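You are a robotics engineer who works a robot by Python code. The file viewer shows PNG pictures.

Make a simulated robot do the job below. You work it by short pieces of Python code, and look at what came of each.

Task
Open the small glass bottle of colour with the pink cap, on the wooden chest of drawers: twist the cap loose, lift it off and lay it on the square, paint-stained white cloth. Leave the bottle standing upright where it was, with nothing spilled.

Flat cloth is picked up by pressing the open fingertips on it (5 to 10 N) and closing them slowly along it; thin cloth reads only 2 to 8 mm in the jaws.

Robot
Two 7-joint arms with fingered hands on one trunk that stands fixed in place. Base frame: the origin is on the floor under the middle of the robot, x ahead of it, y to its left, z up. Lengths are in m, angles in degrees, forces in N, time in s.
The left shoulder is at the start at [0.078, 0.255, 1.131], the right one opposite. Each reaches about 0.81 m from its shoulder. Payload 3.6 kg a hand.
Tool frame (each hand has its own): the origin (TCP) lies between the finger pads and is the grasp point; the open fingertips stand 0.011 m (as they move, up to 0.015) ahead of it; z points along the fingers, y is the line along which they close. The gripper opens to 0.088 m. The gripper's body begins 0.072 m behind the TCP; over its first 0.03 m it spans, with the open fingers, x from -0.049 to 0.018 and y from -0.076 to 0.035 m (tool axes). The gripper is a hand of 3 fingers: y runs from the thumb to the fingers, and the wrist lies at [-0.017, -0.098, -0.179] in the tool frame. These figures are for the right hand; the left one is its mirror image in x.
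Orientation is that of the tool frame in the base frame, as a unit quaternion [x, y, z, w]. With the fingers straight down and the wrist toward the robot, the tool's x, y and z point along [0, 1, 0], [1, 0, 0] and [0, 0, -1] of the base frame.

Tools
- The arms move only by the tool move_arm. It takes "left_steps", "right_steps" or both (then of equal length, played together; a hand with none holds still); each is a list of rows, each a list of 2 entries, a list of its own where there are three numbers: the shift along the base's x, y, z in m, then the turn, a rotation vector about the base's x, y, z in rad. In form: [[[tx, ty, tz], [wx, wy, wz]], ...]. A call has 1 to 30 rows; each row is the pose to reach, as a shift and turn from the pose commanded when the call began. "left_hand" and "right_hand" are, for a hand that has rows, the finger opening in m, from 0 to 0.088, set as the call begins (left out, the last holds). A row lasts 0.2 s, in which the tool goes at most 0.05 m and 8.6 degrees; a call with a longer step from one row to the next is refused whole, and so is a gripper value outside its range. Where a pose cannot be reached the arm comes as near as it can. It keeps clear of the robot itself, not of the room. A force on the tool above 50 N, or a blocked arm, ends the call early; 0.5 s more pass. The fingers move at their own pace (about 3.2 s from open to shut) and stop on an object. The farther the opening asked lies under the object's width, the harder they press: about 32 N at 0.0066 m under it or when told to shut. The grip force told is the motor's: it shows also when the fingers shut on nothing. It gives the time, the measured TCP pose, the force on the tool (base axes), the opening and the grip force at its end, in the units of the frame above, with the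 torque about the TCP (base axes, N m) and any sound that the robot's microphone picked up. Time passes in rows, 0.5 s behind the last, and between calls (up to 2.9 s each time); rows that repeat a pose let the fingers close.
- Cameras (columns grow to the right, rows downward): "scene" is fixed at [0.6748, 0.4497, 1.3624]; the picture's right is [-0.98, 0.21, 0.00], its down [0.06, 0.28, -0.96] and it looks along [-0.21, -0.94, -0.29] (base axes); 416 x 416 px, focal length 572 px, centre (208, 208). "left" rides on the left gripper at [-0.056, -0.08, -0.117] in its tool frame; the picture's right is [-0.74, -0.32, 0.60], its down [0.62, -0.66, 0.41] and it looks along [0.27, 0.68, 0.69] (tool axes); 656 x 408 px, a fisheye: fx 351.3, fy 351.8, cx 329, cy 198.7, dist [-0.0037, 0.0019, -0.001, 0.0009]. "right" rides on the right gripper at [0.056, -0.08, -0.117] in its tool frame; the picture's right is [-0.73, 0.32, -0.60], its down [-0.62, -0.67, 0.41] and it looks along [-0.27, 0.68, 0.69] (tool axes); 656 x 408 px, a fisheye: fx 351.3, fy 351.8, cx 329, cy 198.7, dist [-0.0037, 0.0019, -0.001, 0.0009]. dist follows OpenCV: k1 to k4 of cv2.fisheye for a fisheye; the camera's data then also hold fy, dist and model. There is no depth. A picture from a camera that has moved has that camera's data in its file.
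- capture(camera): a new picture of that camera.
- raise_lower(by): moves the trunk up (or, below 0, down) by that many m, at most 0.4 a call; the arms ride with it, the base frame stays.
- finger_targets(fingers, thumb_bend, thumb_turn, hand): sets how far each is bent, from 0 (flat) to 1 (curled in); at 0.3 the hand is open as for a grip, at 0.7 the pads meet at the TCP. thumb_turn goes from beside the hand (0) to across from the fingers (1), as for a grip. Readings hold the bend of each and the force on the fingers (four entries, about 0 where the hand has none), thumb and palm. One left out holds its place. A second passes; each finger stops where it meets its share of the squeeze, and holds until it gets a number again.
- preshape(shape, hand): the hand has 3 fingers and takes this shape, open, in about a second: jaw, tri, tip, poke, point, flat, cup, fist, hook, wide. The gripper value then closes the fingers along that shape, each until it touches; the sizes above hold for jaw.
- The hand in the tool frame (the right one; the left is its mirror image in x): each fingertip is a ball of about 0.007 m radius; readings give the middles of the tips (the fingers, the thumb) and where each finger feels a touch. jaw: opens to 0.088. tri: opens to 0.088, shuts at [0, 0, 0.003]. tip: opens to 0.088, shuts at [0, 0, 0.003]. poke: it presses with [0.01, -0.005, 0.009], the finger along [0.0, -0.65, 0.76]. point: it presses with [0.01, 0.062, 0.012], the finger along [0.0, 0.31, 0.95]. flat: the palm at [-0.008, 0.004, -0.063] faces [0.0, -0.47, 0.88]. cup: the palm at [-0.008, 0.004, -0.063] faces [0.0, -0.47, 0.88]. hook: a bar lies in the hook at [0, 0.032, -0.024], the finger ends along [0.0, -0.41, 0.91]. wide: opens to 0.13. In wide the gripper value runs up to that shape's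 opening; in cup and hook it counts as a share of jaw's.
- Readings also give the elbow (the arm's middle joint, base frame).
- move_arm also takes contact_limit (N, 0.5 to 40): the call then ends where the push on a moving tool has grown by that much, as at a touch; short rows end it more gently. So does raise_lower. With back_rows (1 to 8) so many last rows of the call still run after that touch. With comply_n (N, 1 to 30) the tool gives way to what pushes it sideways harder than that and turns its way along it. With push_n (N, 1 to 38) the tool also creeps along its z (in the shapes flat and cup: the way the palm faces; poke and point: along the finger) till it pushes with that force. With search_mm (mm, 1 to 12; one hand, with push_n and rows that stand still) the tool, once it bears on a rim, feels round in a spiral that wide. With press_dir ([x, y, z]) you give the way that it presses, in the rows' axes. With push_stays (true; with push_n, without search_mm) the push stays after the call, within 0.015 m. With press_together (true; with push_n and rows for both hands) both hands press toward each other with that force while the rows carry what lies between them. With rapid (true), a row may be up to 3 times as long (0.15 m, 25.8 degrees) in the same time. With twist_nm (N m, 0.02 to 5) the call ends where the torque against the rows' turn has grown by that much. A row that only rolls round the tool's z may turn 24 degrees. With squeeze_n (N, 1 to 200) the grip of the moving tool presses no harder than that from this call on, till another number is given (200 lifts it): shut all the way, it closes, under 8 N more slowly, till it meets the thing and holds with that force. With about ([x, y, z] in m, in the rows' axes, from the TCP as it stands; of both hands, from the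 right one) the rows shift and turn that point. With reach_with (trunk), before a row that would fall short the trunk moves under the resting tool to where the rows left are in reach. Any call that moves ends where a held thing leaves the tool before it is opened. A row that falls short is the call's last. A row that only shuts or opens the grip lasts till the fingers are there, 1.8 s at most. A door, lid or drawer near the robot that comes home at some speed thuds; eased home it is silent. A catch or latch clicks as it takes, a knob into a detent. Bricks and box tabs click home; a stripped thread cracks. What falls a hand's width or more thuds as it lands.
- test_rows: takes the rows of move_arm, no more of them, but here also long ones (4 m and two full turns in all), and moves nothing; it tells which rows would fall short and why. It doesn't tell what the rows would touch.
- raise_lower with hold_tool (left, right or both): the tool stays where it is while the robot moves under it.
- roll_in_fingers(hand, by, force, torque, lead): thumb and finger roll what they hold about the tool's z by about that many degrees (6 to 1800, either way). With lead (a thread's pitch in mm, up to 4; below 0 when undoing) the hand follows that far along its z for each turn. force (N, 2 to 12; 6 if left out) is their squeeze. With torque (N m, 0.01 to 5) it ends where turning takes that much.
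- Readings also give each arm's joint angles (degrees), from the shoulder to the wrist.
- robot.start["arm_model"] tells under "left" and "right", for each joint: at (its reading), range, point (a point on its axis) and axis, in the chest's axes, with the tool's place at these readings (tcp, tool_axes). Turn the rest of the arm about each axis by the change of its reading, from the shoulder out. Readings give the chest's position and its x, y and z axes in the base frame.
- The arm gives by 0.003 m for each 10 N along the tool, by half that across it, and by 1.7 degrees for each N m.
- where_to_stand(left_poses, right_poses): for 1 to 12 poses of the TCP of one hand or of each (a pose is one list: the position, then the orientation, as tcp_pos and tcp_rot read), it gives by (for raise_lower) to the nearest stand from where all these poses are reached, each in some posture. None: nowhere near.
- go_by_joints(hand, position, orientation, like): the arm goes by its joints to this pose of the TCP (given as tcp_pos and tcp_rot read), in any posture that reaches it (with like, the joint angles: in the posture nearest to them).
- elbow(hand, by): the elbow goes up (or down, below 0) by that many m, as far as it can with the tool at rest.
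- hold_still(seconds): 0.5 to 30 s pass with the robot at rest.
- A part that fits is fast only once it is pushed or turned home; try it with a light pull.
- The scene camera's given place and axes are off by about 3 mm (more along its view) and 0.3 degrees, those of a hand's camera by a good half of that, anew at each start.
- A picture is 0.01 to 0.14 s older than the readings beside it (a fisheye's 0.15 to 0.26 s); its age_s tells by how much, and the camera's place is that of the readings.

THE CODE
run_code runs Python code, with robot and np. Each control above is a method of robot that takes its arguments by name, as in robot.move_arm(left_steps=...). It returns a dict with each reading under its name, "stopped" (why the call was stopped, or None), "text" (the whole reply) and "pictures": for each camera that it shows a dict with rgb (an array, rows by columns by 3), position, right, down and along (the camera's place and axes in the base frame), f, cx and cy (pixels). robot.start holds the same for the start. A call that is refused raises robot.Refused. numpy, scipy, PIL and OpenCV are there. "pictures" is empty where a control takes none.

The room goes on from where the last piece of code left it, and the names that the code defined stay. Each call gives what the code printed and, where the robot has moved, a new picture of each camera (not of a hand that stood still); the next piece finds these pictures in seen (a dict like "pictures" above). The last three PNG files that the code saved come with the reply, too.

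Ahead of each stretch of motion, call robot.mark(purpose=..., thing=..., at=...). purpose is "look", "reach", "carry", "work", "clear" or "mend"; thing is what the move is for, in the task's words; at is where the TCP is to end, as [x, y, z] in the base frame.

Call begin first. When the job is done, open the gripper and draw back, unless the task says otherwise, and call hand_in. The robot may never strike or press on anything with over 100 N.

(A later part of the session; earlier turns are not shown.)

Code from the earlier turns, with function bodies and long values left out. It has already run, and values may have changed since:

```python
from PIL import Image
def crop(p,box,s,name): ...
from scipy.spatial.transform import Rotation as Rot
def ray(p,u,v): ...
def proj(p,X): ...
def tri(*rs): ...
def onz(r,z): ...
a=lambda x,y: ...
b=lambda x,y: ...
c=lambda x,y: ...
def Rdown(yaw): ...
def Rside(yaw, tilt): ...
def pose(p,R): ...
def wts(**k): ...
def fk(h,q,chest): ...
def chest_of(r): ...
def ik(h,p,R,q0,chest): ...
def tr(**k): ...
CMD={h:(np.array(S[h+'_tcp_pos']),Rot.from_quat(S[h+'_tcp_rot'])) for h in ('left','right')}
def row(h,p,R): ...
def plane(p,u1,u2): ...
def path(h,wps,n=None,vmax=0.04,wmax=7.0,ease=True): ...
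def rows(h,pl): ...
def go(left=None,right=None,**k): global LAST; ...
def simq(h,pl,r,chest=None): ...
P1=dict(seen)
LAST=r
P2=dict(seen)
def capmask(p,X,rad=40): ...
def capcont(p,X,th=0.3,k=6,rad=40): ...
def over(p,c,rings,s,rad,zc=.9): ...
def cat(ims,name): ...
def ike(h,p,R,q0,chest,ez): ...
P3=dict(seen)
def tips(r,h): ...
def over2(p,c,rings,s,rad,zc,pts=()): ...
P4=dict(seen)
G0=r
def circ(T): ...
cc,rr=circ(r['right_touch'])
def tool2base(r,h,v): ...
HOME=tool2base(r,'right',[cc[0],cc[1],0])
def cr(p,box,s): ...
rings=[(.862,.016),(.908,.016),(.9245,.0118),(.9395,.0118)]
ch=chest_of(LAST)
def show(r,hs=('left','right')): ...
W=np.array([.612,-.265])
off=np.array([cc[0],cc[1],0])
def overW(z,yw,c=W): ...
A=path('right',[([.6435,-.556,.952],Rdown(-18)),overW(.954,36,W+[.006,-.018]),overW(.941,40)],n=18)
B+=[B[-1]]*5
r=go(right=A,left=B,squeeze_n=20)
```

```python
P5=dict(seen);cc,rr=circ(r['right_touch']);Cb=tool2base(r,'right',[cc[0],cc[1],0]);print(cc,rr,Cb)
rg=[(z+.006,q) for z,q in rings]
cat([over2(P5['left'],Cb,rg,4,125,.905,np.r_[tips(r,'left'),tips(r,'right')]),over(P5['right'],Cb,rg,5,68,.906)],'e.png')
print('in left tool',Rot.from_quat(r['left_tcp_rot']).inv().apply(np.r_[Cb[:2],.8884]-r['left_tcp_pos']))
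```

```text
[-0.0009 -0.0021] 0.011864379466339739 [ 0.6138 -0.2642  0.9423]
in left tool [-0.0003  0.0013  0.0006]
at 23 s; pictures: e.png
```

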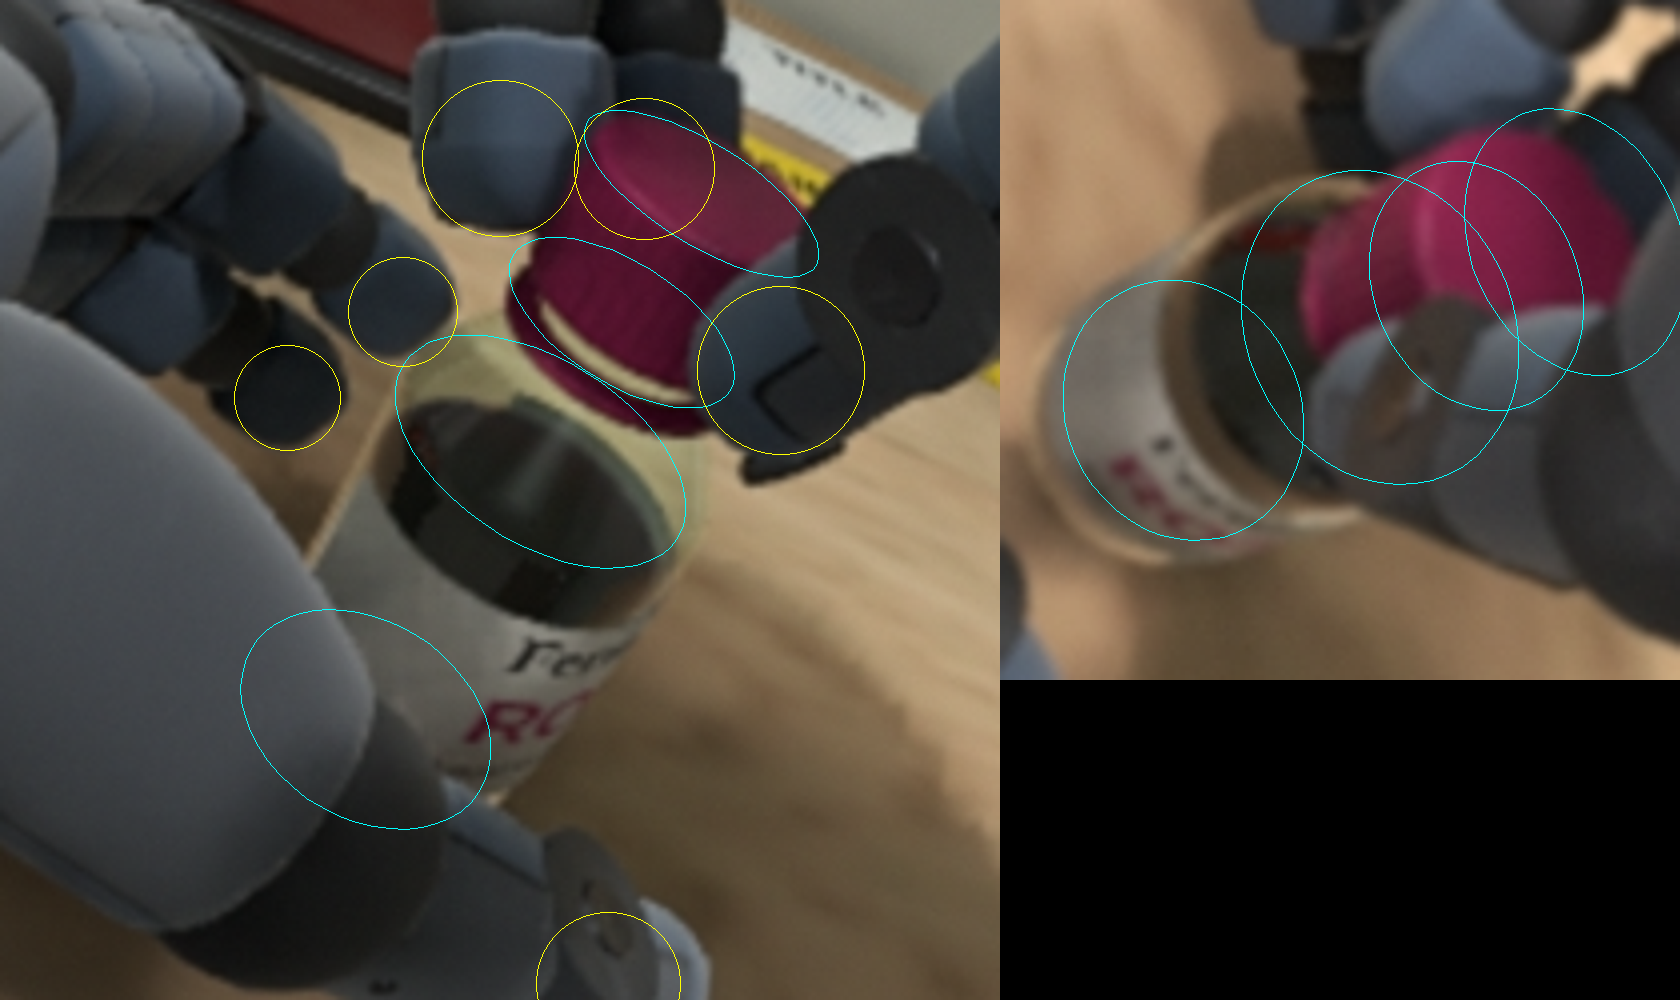

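View /workdir/runs/start0/e.png

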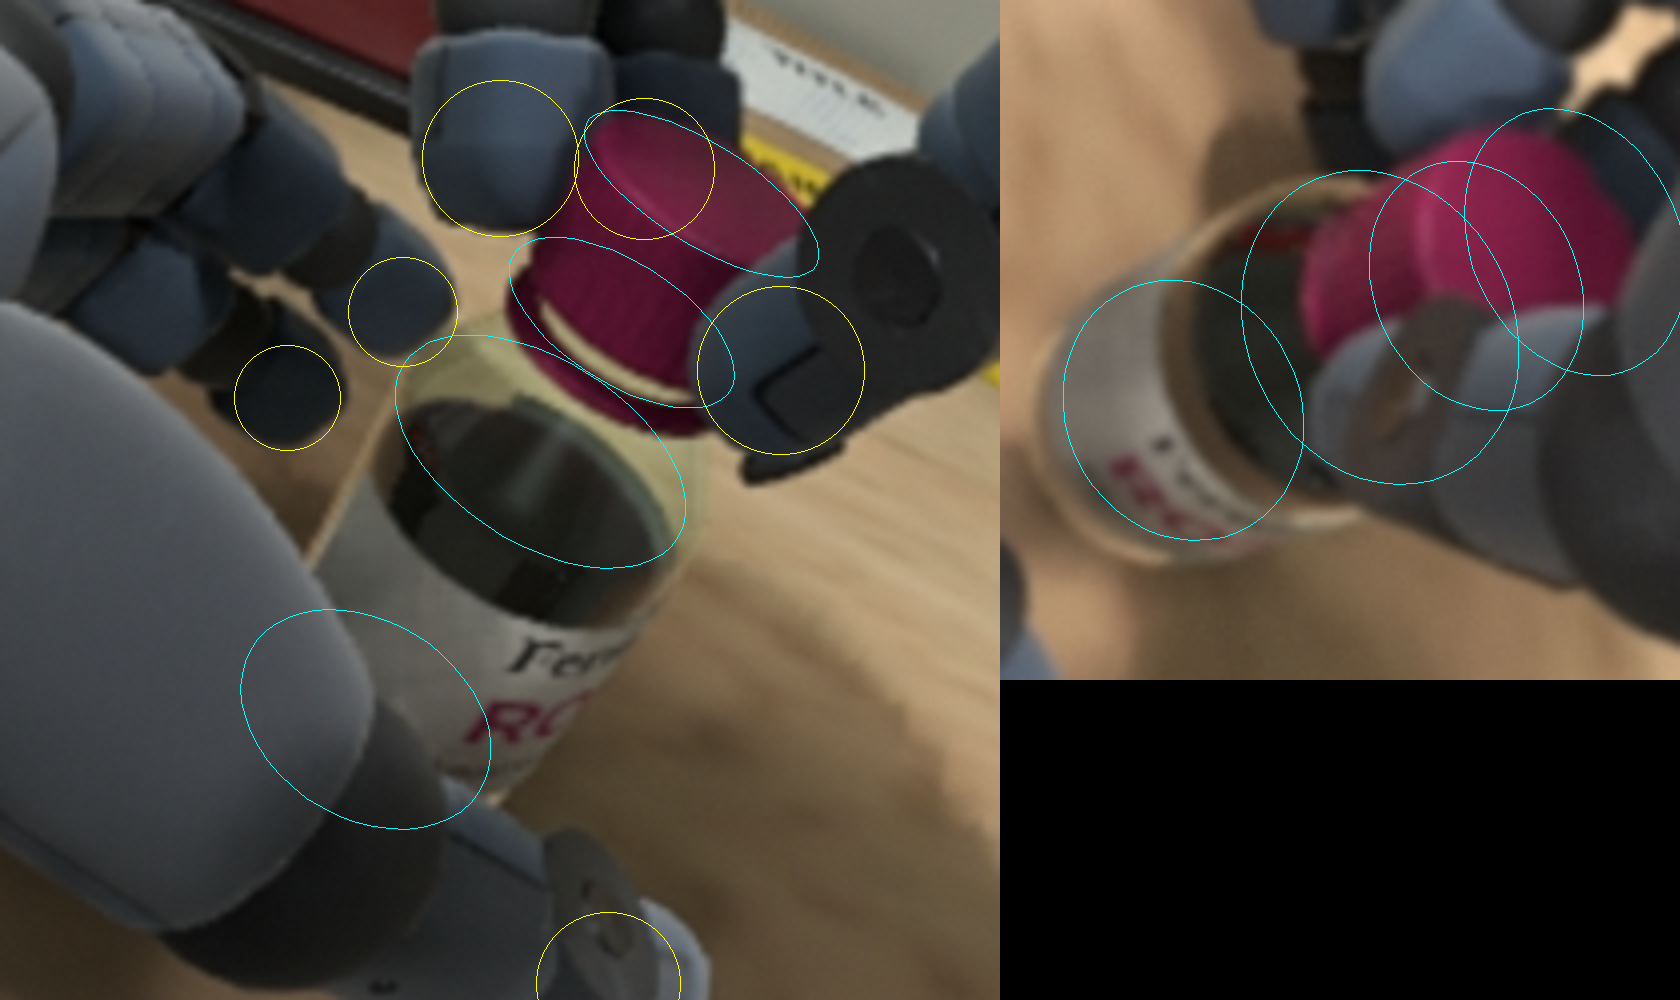

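```python
cat([cr(P4['right'],(210,220,370,350),6),cr(P5['right'],(210,220,370,350),6)],'f.png')
for rr_,p in ((G0,P4['right']),(r,P5['right'])):
    Rr=Rot.from_quat(rr_['right_tcp_rot']);print(Rr.inv().apply(p['position']-rr_['right_tcp_pos']),Rr.inv().apply(p['along']))
```

```text
[ 0.0566 -0.0808 -0.1171] [-0.2638  0.6772  0.6869]
[ 0.058  -0.0826 -0.1148] [-0.2679  0.6758  0.6866]
at 23 s; pictures: f.png
```

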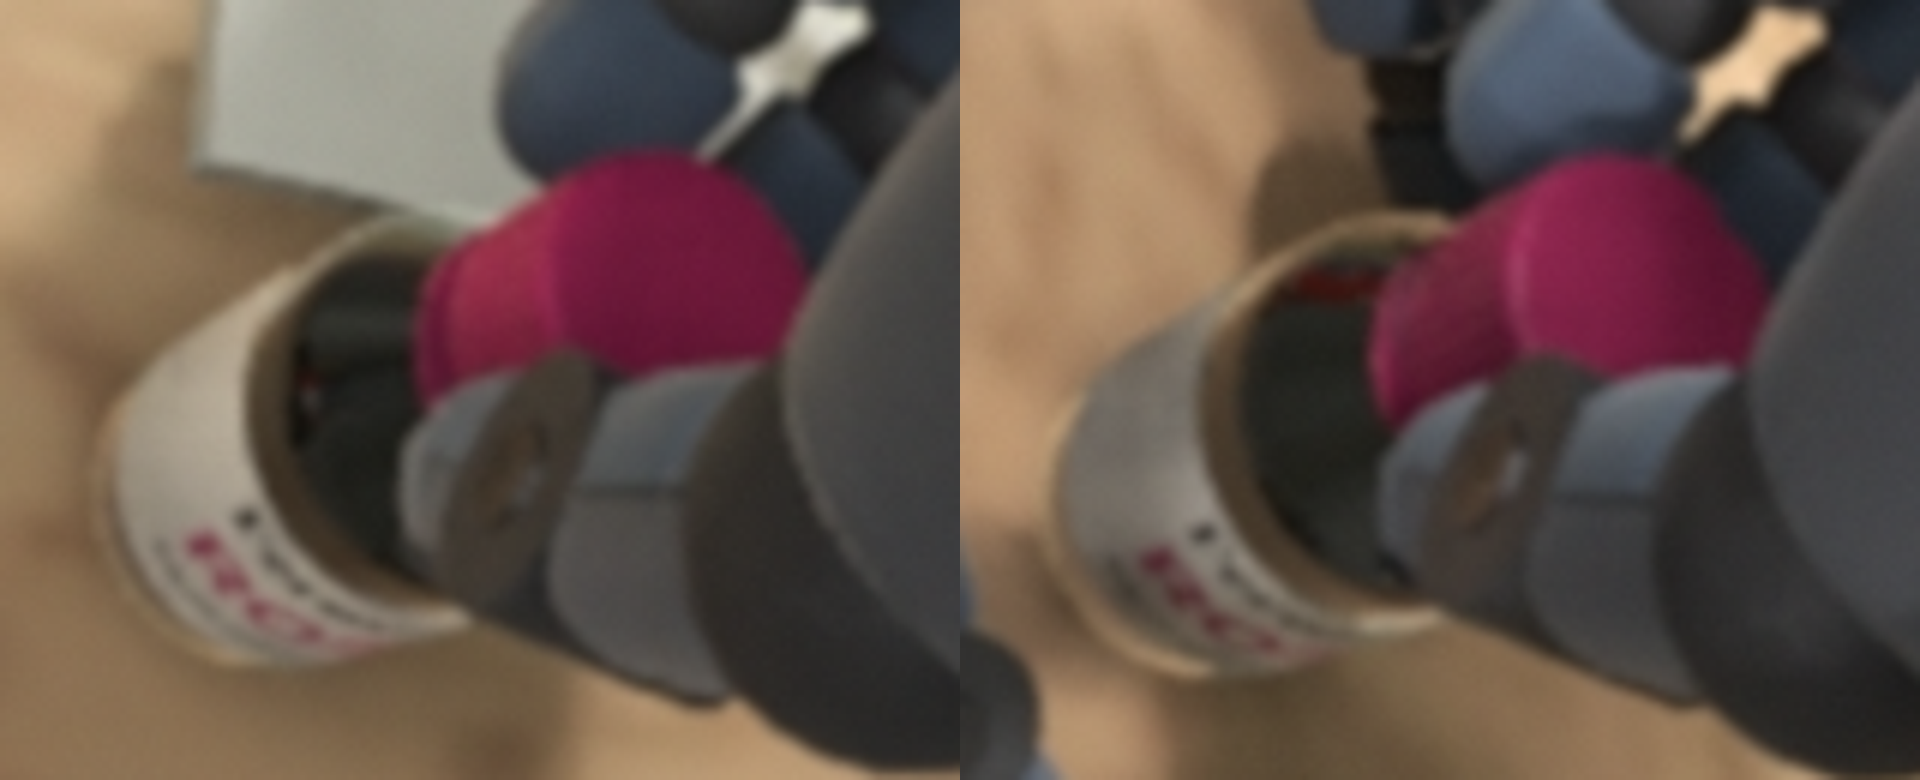

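```python
robot.mark(purpose='carry',thing='small glass bottle, set down in the left hand',at=overW(.936,40)[0].tolist())
A=path('right',[overW(.9352,40)],n=4,ease=False)
r=go(right=A,left=[CMD['left']]*4,left_hand=0.046,contact_limit=4)
```

```text
t 24.5 stopped None
left {'tcp_pos': [0.6123, -0.2643, 0.8885], 'tcp_rot': [0.436, 0.728, -0.27, 0.455], 'force': [0.3, 0.3, 0.4], 'moment': [0.0, -0.01, 0.04], 'grip_width': 0.0449, 'grip_force': 0.2, 'bend': [0.49, 0.5, 1.0], 'finger forces': [0.0, 0.0, 0.0, 0.0, 0.0, 0.0], 'fingertips': [[-0.0103, 0.0301, 0.0027], [0.0091, 0.0302, 0.0032], [-0.0002, -0.031, 0.002]], 'joint angles': [101.0, -22.4, -69.8, 80.1, 7.3, -84.8, 137.7], 'elbow': [0.4447, 0.1115, 0.8561]}
right {'tcp_pos': [0.6128, -0.2627, 0.9353], 'tcp_rot': [0.425, 0.905, 0.001, -0.002], 'force': [0.2, -0.9, 1.4], 'moment': [-0.02, -0.04, -0.02], 'grip_width': 0.0105, 'grip_force': 19.8, 'bend': [0.66, 0.61, 1.0], 'finger forces': [2.3, 19.7, 0.0, 0.1, 20.8, 0.1], 'fingertips': [[0.01, 0.0109, 0.0039], [-0.0095, 0.0111, 0.004], [0.0003, -0.019, 0.0026]], 'touch': [[0.0061, 0.0074, 0.0042], [-0.0072, 0.0077, 0.0041], [0.0007, -0.0142, 0.0018]], 'joint angles': [108.4, 47.6, -39.7, 98.8, 87.1, -99.8, 8.1], 'elbow': [0.4014, -0.4727, 0.9083]}
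  | left joints allow a turn about the tool's z of: [230.0, -30.0]
  | right joints allow a turn about the tool's z of: [160.0, -90.0]
  | chest position: [0.1595, -0.0007, 0.9122]
at 25 s; pictures: scene, right, left
```

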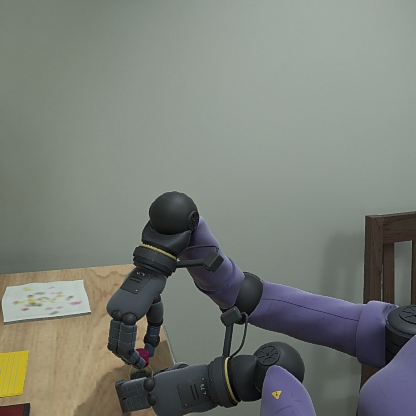

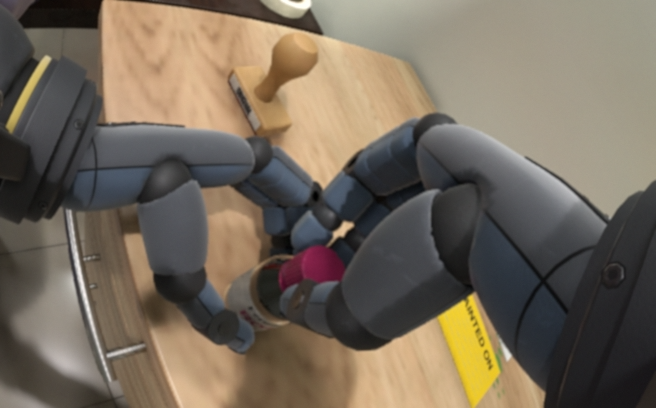

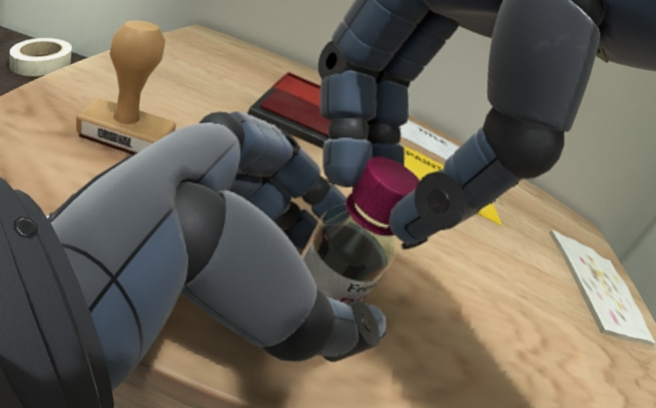

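```python
P6=dict(seen)
robot.mark(purpose='reach',thing='body of the small glass bottle',at=CMD['left'][0].tolist())
r=go(left=[CMD['left']],left_hand=0.0,squeeze_n=28)
```

```text
t 26.2 stopped None
left {'tcp_pos': [0.6126, -0.2643, 0.8883], 'tcp_rot': [0.437, 0.728, -0.269, 0.455], 'force': [1.8, 0.8, -0.1], 'mean force': [0.37, 0.15, 0.06], 'moment': [0.06, -0.02, -0.01], 'grip_width': 0.024, 'grip_force': 28.1, 'bend': [0.59, 0.6, 1.0], 'finger forces': [8.6, 17.8, 0.0, 0.0, 24.5, 0.0], 'fingertips': [[-0.0099, 0.0205, 0.004], [0.0105, 0.02, 0.0029], [-0.0012, -0.0221, 0.0023]], 'touch': [[-0.0088, 0.0169, 0.0016], [0.0092, 0.0166, 0.0039], [0.0006, -0.0176, 0.001]], 'joint angles': [101.0, -22.4, -69.8, 80.0, 7.3, -84.8, 137.6], 'elbow': [0.4466, 0.1093, 0.8548]}
right {'tcp_pos': [0.6131, -0.2622, 0.9354], 'tcp_rot': [0.425, 0.905, 0.0, -0.003], 'force': [0.5, 1.2, 1.0], 'mean force': [0.06, -0.05, 1.83], 'moment': [-0.02, -0.01, -0.04], 'grip_width': 0.0105, 'grip_force': 20.1, 'bend': [0.66, 0.61, 1.0], 'finger forces': [2.6, 19.2, 0.0, 0.0, 20.9, 0.0], 'fingertips': [[0.01, 0.0109, 0.0039], [-0.0095, 0.0111, 0.004], [0.0002, -0.0175, 0.0026]], 'touch': [[0.0069, 0.0066, 0.004], [-0.0067, 0.0084, 0.0043], [0.0002, -0.0143, 0.0024]], 'joint angles': [108.5, 47.5, -39.7, 98.7, 87.1, -99.9, 8.2], 'elbow': [0.3948, -0.4736, 0.9074]}
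  | left joints allow a turn about the tool's z of: [230.0, -30.0]
  | chest position: [0.1595, -0.0006, 0.9122]
at 26 s; pictures: scene, left
```

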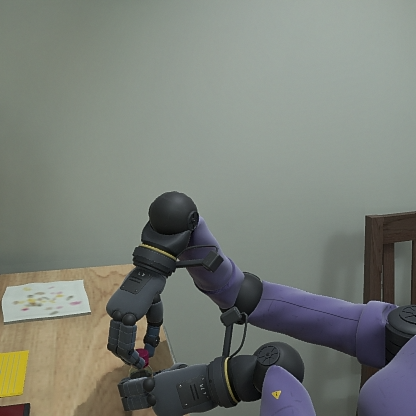

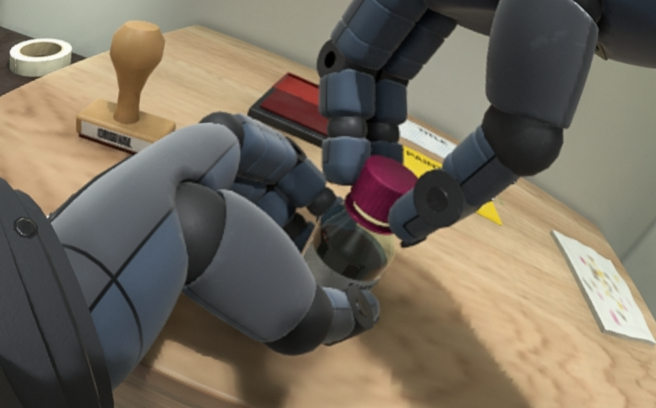

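```python
P7=dict(seen)
angs=[42,46,52,59,67,75,83,90,95,98]
A=[overW(.9354+.0006*(y-40)/58,y) for y in angs]
print(tr(right_steps=rows('right',A)))
robot.mark(purpose='work',thing='pink cap, twisted loose',at=A[-1][0].tolist())
r=go(right=A,squeeze_n=28,twist_nm=0.9)
```

```text
every row is in reach
right fingertips at the last pose, as now bent (base frame): [[0.6, -0.253, 0.932], [0.62, -0.25, 0.932], [0.613, -0.281, 0.933]]
t 28.6 stopped None
left {'tcp_pos': [0.6121, -0.2632, 0.8883], 'tcp_rot': [0.435, 0.729, -0.272, 0.453], 'force': [1.4, 0.8, 0.4], 'moment': [-0.04, 0.1, 0.04], 'grip_width': 0.023, 'grip_force': 27.8, 'bend': [0.59, 0.6, 1.0], 'finger forces': [15.0, 12.1, 0.0, 0.0, 25.0, 0.1], 'fingertips': [[-0.0099, 0.0205, 0.004], [0.0105, 0.02, 0.0029], [-0.0005, -0.0218, 0.0028]], 'touch': [[-0.0092, 0.0153, 0.0015], [0.0091, 0.0152, 0.0037], [-0.0008, -0.0165, 0.0029]], 'joint angles': [101.1, -22.3, -69.4, 80.2, 7.7, -84.9, 137.4], 'elbow': [0.4484, 0.1117, 0.8537]}
right {'tcp_pos': [0.611, -0.2626, 0.9366], 'tcp_rot': [-0.071, 0.997, 0.001, -0.001], 'force': [-2.9, -1.5, 1.7], 'moment': [-0.01, -0.04, -0.06], 'grip_width': 0.0093, 'grip_force': 27.8, 'bend': [0.67, 0.6, 1.0], 'finger forces': [3.2, 30.4, 0.1, 0.0, 31.2, 0.0], 'fingertips': [[0.01, 0.0109, 0.0039], [-0.0095, 0.0111, 0.004], [0.0006, -0.0182, 0.0021]], 'touch': [[0.0056, 0.0066, 0.0035], [-0.0079, 0.0083, 0.0033], [-0.0012, -0.0141, 0.0017]], 'joint angles': [119.0, 41.1, -54.6, 72.0, 117.1, -108.8, -51.2], 'elbow': [0.4224, -0.44, 0.9452]}
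  | right joints allow a turn about the tool's z of: [220.0, -30.0]
  | chest position: [0.1599, -0.0007, 0.9115]
at 29 s; pictures: scene, right
```

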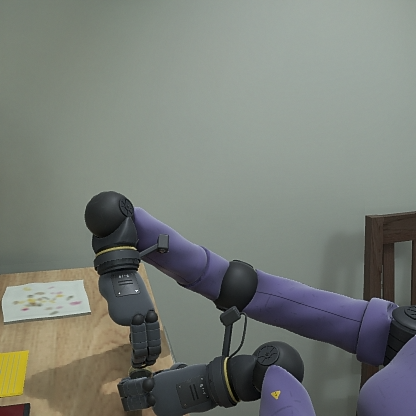

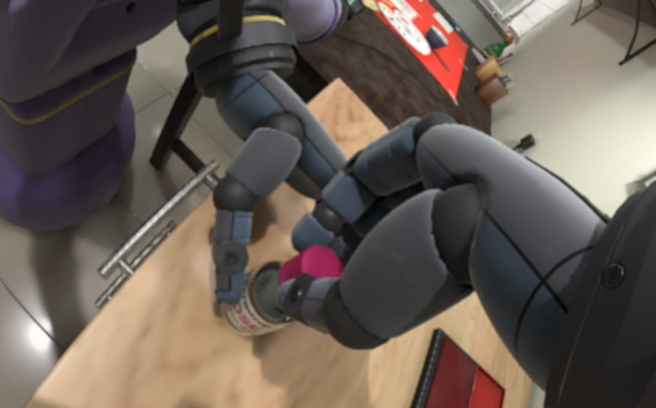

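```python
P8=dict(seen);P8['left']=robot.capture(camera='left')['pictures']['left']
cat([cr(P7['left'],(280,130,460,350),4),cr(P8['left'],(280,130,460,350),4),cr(P8['right'],(210,220,370,350),3)],'g.png')
```

```text
at 29 s; pictures: g.png
```

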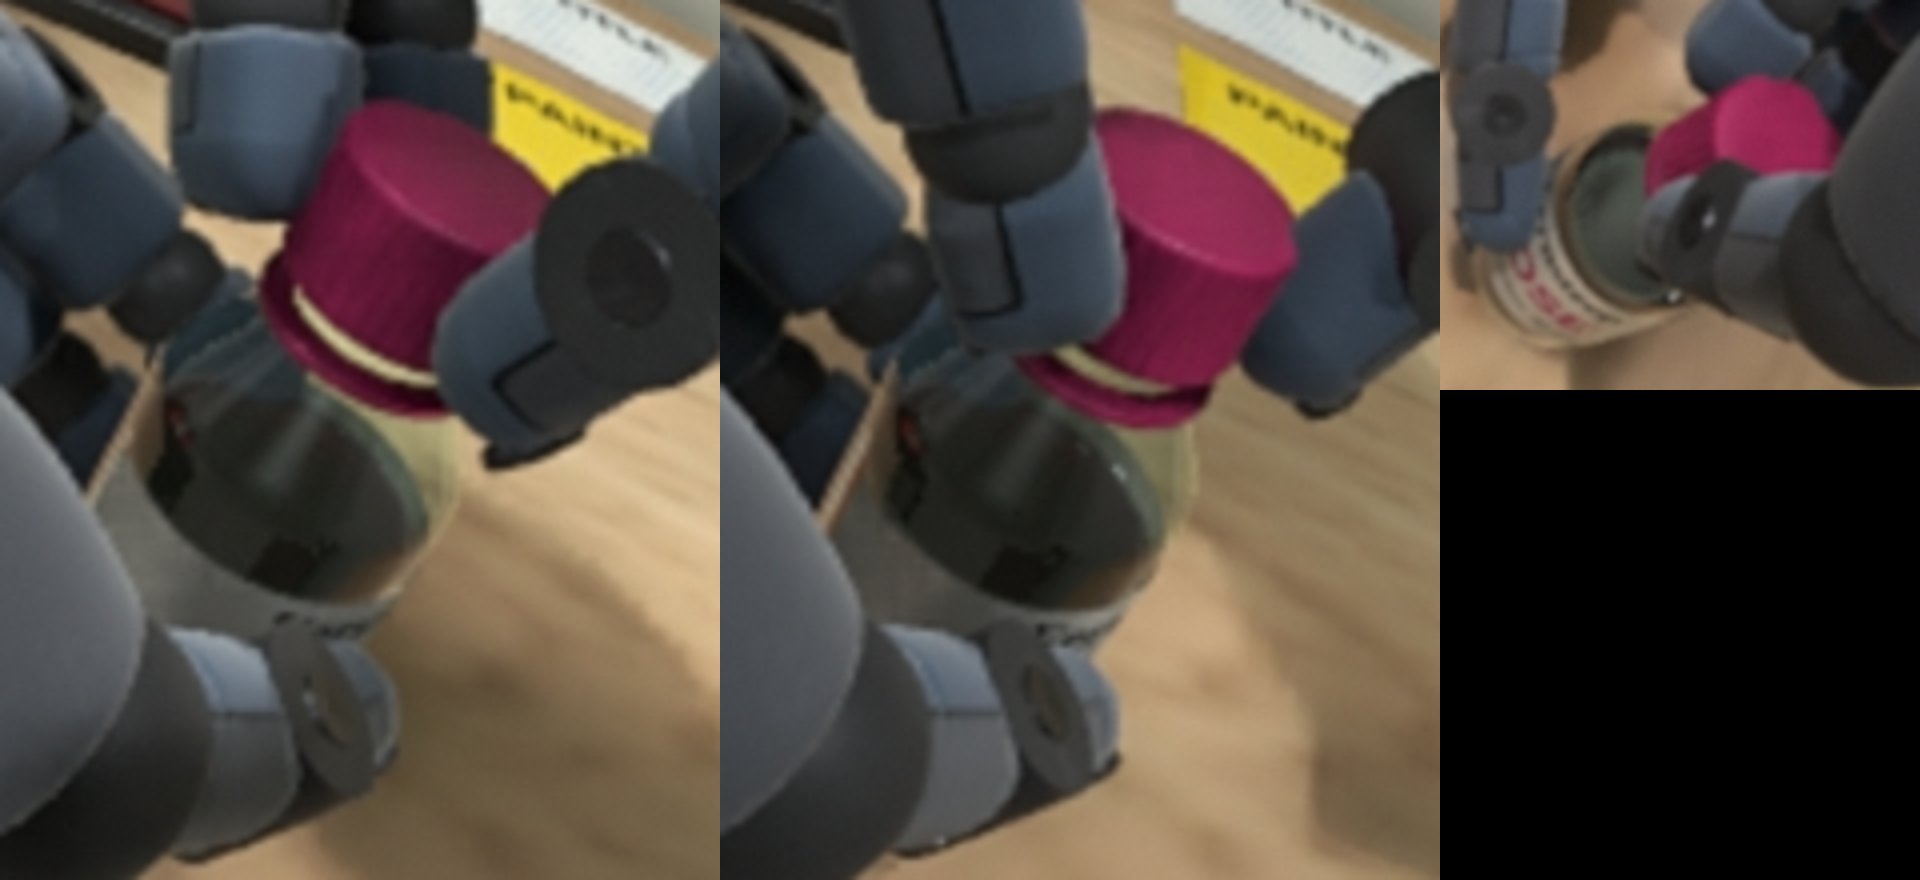

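```python
robot.mark(purpose='work',thing='pink cap, unscrewed',at=(CMD['right'][0]+[0,0,.003]).tolist())
r=robot.roll_in_fingers(hand='right',by=-360,lead=-2.5,force=8);LAST=r;show(r)
Lp=robot.capture(camera='left')['pictures']['left']
cat([cr(P8['left'],(280,130,460,350),4),cr(Lp,(280,130,460,350),4)],'h.png')
```

```text
t 54.9 stopped it has come off its thread and is still held
left {'tcp_pos': [0.6116, -0.2629, 0.8898], 'tcp_rot': [0.437, 0.728, -0.27, 0.453], 'force': [-1.1, 0.2, 0.0], 'moment': [0.01, 0.01, -0.03], 'grip_width': 0.0231, 'grip_force': 28.1, 'bend': [0.58, 0.6, 1.0], 'finger forces': [12.9, 13.2, 0.0, 0.0, 26.3, 0.0], 'fingertips': [[-0.0099, 0.0205, 0.004], [0.0105, 0.02, 0.0029], [0.0003, -0.0221, 0.0003]], 'touch': [[-0.0081, 0.0161, 0.0031], [0.0095, 0.0161, 0.0054], [0.0004, -0.0168, 0.003]], 'joint angles': [101.0, -22.3, -69.4, 80.5, 7.5, -85.0, 137.3], 'elbow': [0.445, 0.11, 0.8539]}
right {'tcp_pos': [0.6109, -0.2632, 0.9448], 'tcp_rot': [-0.071, 0.997, 0.003, -0.001], 'force': [0.3, 0.8, 0.2], 'moment': [0.01, 0.0, -0.03], 'grip_width': 0.0172, 'grip_force': 7.7, 'bend': [0.63, 0.62, 1.0], 'finger forces': [4.9, 2.9, 0.0, 0.0, 7.5, 0.1], 'fingertips': [[0.0102, 0.0151, 0.0028], [-0.0101, 0.0148, 0.0033], [-0.0001, -0.0163, 0.0018]], 'touch': [[0.0062, 0.0112, 0.0035], [-0.0055, 0.0111, 0.0027], [0.0003, -0.0099, 0.0015]], 'joint angles': [129.6, 44.0, -72.8, 70.5, 127.5, -102.6, -55.9], 'elbow': [0.4042, -0.4522, 0.9829]}
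  | chest position: [0.16, -0.0007, 0.9115]
  | fingers rolled: -360.0
  | strokes: 3
  | stopped: it has come off its thread and is still held
at 55 s; pictures: scene, right, h.png
```

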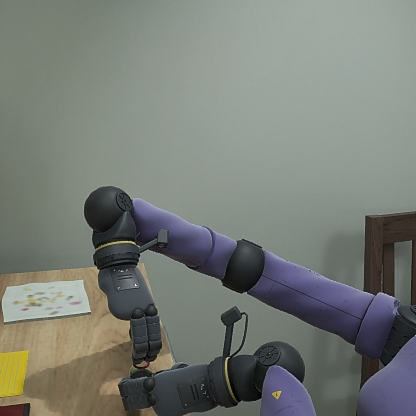

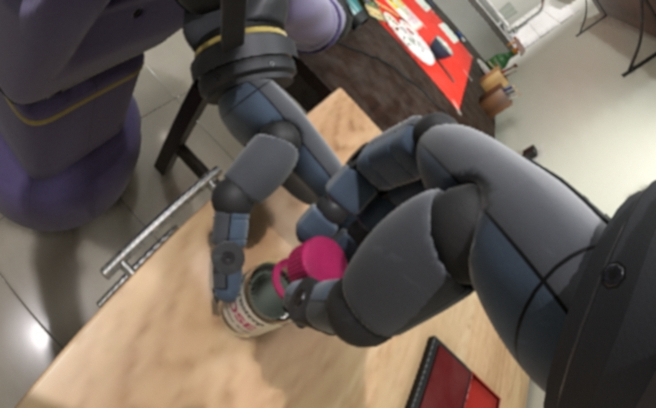

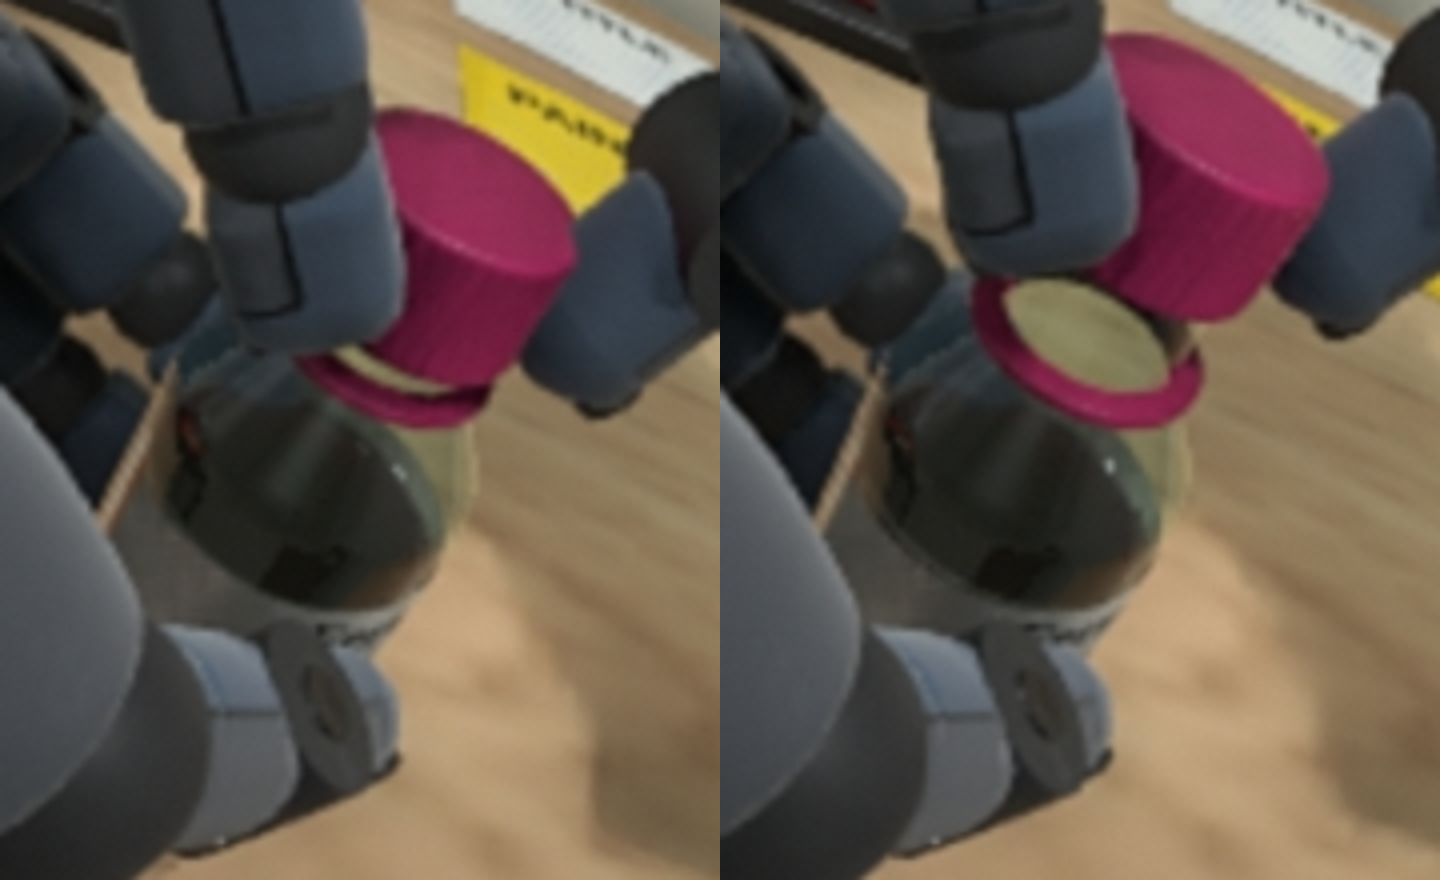

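```python
import re,ast
def cmdpos(h,R):
    t=tr(**{h+'_steps':[[[0,0,0],[0,0,0]]]});T=np.array(ast.literal_eval(re.search(h+r' fingertips[^\[]*(\[\[.*\]\])',t).group(1)))
    return (T-R.apply(LAST[h+'_fingertips'])).mean(0)
p=cmdpos('right',Rdown(98));print(p);CMD['right']=(p,Rdown(98))
print('left',cmdpos('left',CMD['left'][1]),CMD['left'][0])
robot.mark(purpose='carry',thing='pink cap, lifted off',at=[p[0],p[1],.966])
r=go(right=path('right',[([p[0],p[1],.966],Rdown(98))],n=4))
Lp=robot.capture(camera='left')['pictures']['left']
cat([cr(Lp,(260,50,500,350),3),over(Lp,W+[0,.001],[(.862,.0175),(.905,.0175),(.92,.0125),(.935,.009)],3,150,.92)],'i.png')
```

```text
[ 0.6106 -0.2632  0.944 ]
left [ 0.6116 -0.2634  0.8897] [ 0.612  -0.265   0.8885]
t 56.0 stopped None
left {'tcp_pos': [0.6117, -0.263, 0.8897], 'tcp_rot': [0.437, 0.728, -0.271, 0.453], 'force': [0.8, -0.8, 1.0], 'moment': [0.02, 0.03, 0.01], 'grip_width': 0.0231, 'grip_force': 27.8, 'bend': [0.58, 0.6, 1.0], 'finger forces': [13.0, 13.4, 0.0, 0.0, 26.1, 0.0], 'fingertips': [[-0.0099, 0.0205, 0.004], [0.0105, 0.02, 0.0029], [0.0003, -0.0221, 0.0003]], 'touch': [[-0.0095, 0.0167, 0.0033], [0.0088, 0.0159, 0.0045], [0.0004, -0.0169, 0.0039]], 'joint angles': [101.0, -22.3, -69.4, 80.4, 7.5, -85.0, 137.3], 'elbow': [0.445, 0.11, 0.8539]}
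right {'tcp_pos': [0.6113, -0.263, 0.9664], 'tcp_rot': [-0.071, 0.997, 0.003, -0.001], 'force': [-0.6, -0.4, -0.3], 'moment': [0.03, -0.01, 0.05], 'grip_width': 0.0145, 'grip_force': 19.5, 'bend': [0.63, 0.63, 1.0], 'finger forces': [12.0, 7.6, 0.1, 0.0, 17.4, 0.0], 'fingertips': [[0.0102, 0.0151, 0.0028], [-0.0101, 0.0148, 0.0033], [-0.0019, -0.0137, 0.0023]], 'touch': [[0.0066, 0.0114, 0.0026], [-0.0052, 0.0121, 0.0035], [0.0003, -0.0101, 0.0019]], 'joint angles': [131.8, 41.8, -72.0, 66.6, 127.5, -105.4, -55.4], 'elbow': [0.4079, -0.4415, 0.9915]}
  | right joints allow a turn about the tool's z of: [210.0, -20.0]
  | chest position: [0.16, -0.0007, 0.9115]
at 56 s; pictures: scene, right, i.png
```

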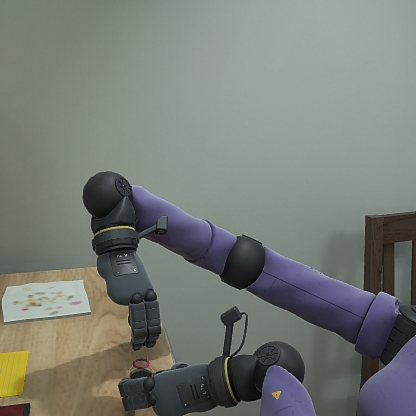

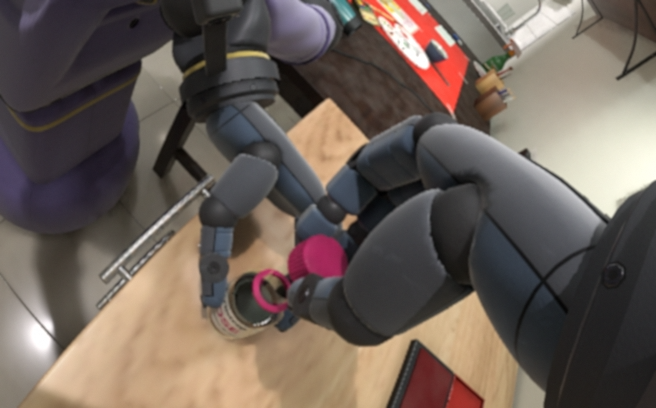

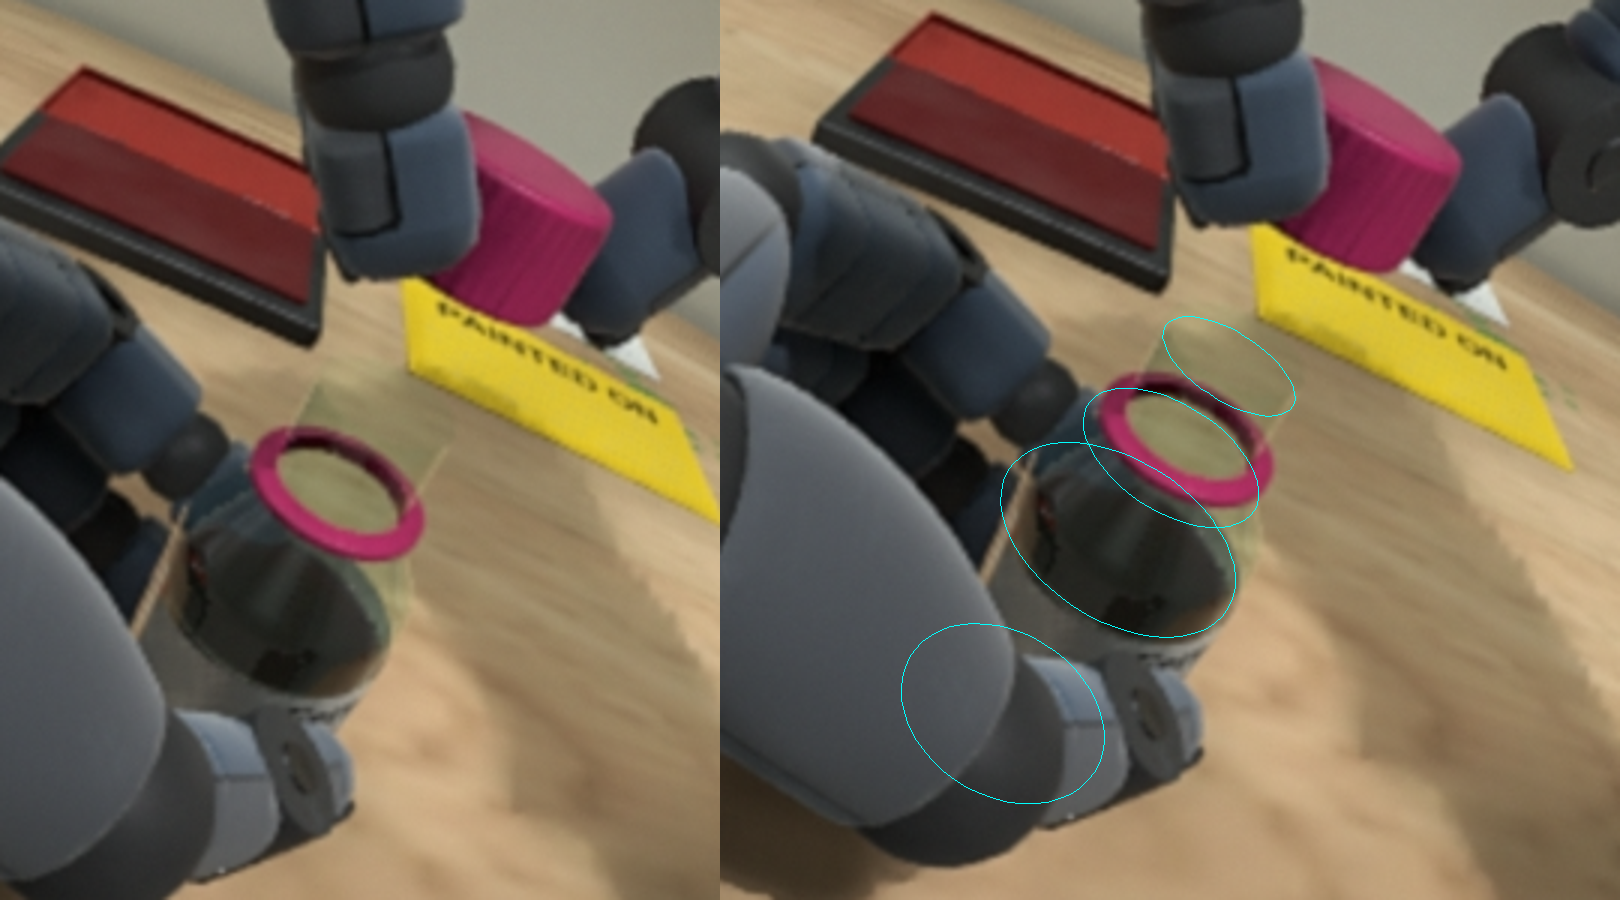

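```python
print('pink stain',tri(ray(P1['right'],217.5,220),ray(P2['right'],293,145),ray(P3['right'],298,142.5),ray(P4['right'],312,130),a(176,486)))
print('corner1',tri(ray(P1['right'],176,288),ray(P2['right'],237.5,235),ray(P3['right'],233,254),ray(P4['right'],245,246.5),ray(P6['left'],604,331)))
print('corner4',tri(ray(P1['right'],195,191),ray(P2['right'],259.5,102),ray(P3['right'],259,94),ray(P4['right'],270,78),ray(P6['left'],554,230)))
for u in ((176,288),(195,191),(282,217),(276,307)): print(onz(ray(P1['right'],*u),.866))
for T in ([.735,-.61],[.742,-.618],[.75,-.625],[.76,-.635]):
    A=path('right',[([.64,-.35,.966],Rdown(62)),(T+[.89],Rdown(-26))])
    print(T,len(A),ik('right',np.r_[T,.878],Rdown(-26),np.array(G0['right_joint angles']),chest_of(LAST)),tr(right_steps=rows('right',A+[(np.r_[T,.874],Rdown(-26))])).split('\n')[0])
```

```text
pink stain (array([ 0.8013, -0.5967,  0.8616]), [0.0025, 0.0023, 0.0004, 0.001, 0.0032])
corner1 (array([ 0.6763, -0.5554,  0.8663]), [0.0002, 0.0013, 0.0012, 0.0004, 0.0001])
corner4 (array([ 0.8274, -0.5461,  0.8699]), [0.0006, 0.0015, 0.0007, 0.0002, 0.0015])
[ 0.6764 -0.5553  0.866 ]
[ 0.83   -0.5472  0.866 ]
[ 0.8448 -0.7028  0.866 ]
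[ 0.6892 -0.7112  0.866 ]
[0.735, -0.61] 23 (array([114.9038,  45.3873, -35.6623,  36.0415,  39.0219, -82.6871,
         2.9442]), np.float64(0.00701487678048362)) every row is in reach
[0.742, -0.618] 23 (array([120.2125,  41.9791, -37.4083,  24.6613,  37.8686, -78.1365,
        -1.4686]), np.float64(0.017247458058983457)) every row is in reach
[0.75, -0.625] 23 (array([126.143 ,  37.8072, -38.7522,  11.1876,  36.5234, -71.6321,
        -6.2269]), np.float64(4.297781703433754)) right hand would fall short: row 22, 23, 24 (row 22: the arm is stretched; short by 0.008 m and 2.0 degrees; the last pose is in reach with the trunk moved by -0.05 m; with reach_with the robot looks for a place from which the rows are in reach)
[0.76, -0.635] 23 (array([125.4211,  37.8677, -36.0743,  11.1395,  34.2353, -69.3576,
        -6.5159]), np.float64(13.925708690083914)) right hand would fall short: row 21, 22, 23, 24 (row 21: the arm is stretched; short by 0.013 m and 3.0 degrees; no clear posture reaches the last pose from here; it does with the tool turned by [-13.0, -27.0, 0.0] degrees about the base axes; with reach_with the robot looks for a place from which the rows are in reach)
at 56 s; pictures: scene
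```

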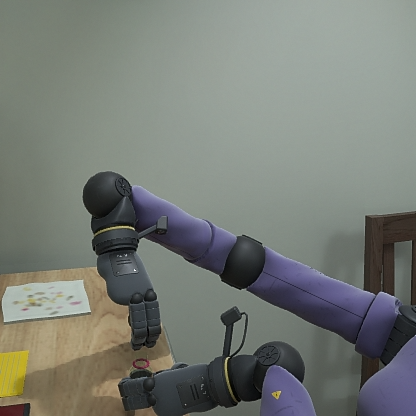

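```python
T=[.74,-.614]
robot.mark(purpose='carry',thing='pink cap, onto the paint-stained white cloth',at=T+[.878])
r=go(right=path('right',[([.64,-.35,.966],Rdown(62)),(T+[.888],Rdown(-26))]),squeeze_n=12)
```

```text
t 61.9 stopped None
left {'tcp_pos': [0.6118, -0.263, 0.8896], 'tcp_rot': [0.437, 0.728, -0.271, 0.453], 'force': [-0.4, -0.1, -0.3], 'moment': [-0.03, -0.03, 0.0], 'grip_width': 0.0227, 'grip_force': 27.9, 'bend': [0.59, 0.6, 1.0], 'finger forces': [13.8, 11.6, 0.0, 0.0, 25.3, 0.1], 'fingertips': [[-0.0099, 0.0205, 0.004], [0.0105, 0.02, 0.0029], [0.0003, -0.0221, 0.0003]], 'touch': [[-0.0096, 0.0159, 0.0037], [0.0088, 0.0159, 0.0048], [-0.0014, -0.0165, 0.0024]], 'joint angles': [101.0, -22.2, -69.4, 80.5, 7.5, -85.0, 137.3], 'elbow': [0.445, 0.11, 0.8539]}
right {'tcp_pos': [0.7405, -0.6136, 0.887], 'tcp_rot': [0.847, 0.532, 0.002, 0.002], 'force': [0.0, -0.5, 0.5], 'moment': [-0.01, -0.01, -0.01], 'grip_width': 0.0158, 'grip_force': 10.0, 'bend': [0.63, 0.63, 1.0], 'finger forces': [6.8, 3.4, 0.1, 0.0, 9.0, 0.0], 'fingertips': [[0.0102, 0.0151, 0.0028], [-0.0101, 0.0148, 0.0033], [0.0001, -0.0164, 0.0018]], 'touch': [[0.0068, 0.0112, 0.0034], [-0.0055, 0.0107, 0.0025], [0.0007, -0.0103, 0.0021]], 'joint angles': [132.3, 48.8, -87.0, 31.4, 77.0, -72.1, 7.3], 'elbow': [0.3887, -0.4705, 0.9779]}
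  | right joints allow a turn about the tool's z of: [40.0, -10.0]
  | chest position: [0.16, -0.0011, 0.9115]
at 62 s; pictures: scene, right
```

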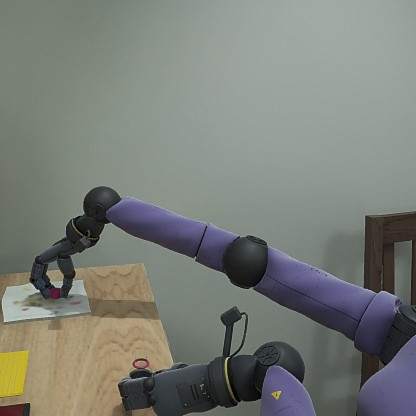

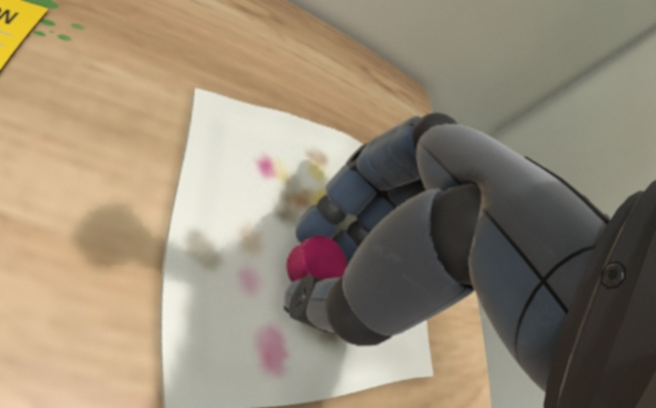

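```python
r=go(right=path('right',[(T+[.872],Rdown(-26))],n=10,ease=False),contact_limit=2.0)
```

```text
t 64.6 stopped stopped in row 10 (right hand): the force on the tool changed by as much as was asked; the commanded pose now lies on the row's line, as far along as the tool got
left {'tcp_pos': [0.6116, -0.263, 0.8896], 'tcp_rot': [0.437, 0.728, -0.271, 0.453], 'force': [-0.9, -0.2, 0.1], 'moment': [0.01, 0.0, -0.01], 'grip_width': 0.0227, 'grip_force': 27.9, 'bend': [0.59, 0.6, 1.0], 'finger forces': [13.5, 12.0, 0.0, 0.0, 25.6, 0.1], 'fingertips': [[-0.0099, 0.0205, 0.004], [0.0105, 0.02, 0.0029], [0.0003, -0.0221, 0.0003]], 'touch': [[-0.0085, 0.0161, 0.003], [0.0087, 0.0163, 0.0052], [-0.0013, -0.0167, 0.003]], 'joint angles': [101.0, -22.2, -69.4, 80.5, 7.5, -85.0, 137.3], 'elbow': [0.445, 0.11, 0.8539]}
right {'tcp_pos': [0.7389, -0.6136, 0.8748], 'tcp_rot': [0.847, 0.532, 0.002, 0.002], 'force': [-0.7, 0.6, 2.0], 'moment': [-0.02, 0.0, -0.01], 'grip_width': 0.0152, 'grip_force': 10.3, 'bend': [0.63, 0.63, 1.0], 'finger forces': [7.1, 4.4, 0.0, 0.0, 10.0, 0.0], 'fingertips': [[0.0102, 0.0151, 0.0028], [-0.0101, 0.0148, 0.0033], [-0.0015, -0.0152, 0.0019]], 'touch': [[0.007, 0.0107, 0.0029], [-0.0058, 0.0099, 0.003], [0.0004, -0.0094, 0.0021]], 'joint angles': [130.7, 50.7, -87.0, 34.9, 77.0, -71.0, 9.2], 'elbow': [0.3847, -0.48, 0.9725]}
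  | right joints allow a turn about the tool's z of: [40.0, -10.0]
  | chest position: [0.1598, -0.001, 0.9115]
  | stopped in row 10 (right hand): the force on the tool changed by as much as was asked; the commanded pose now lies on the row's line, as far along as the tool got
at 65 s; pictures: scene, right
```

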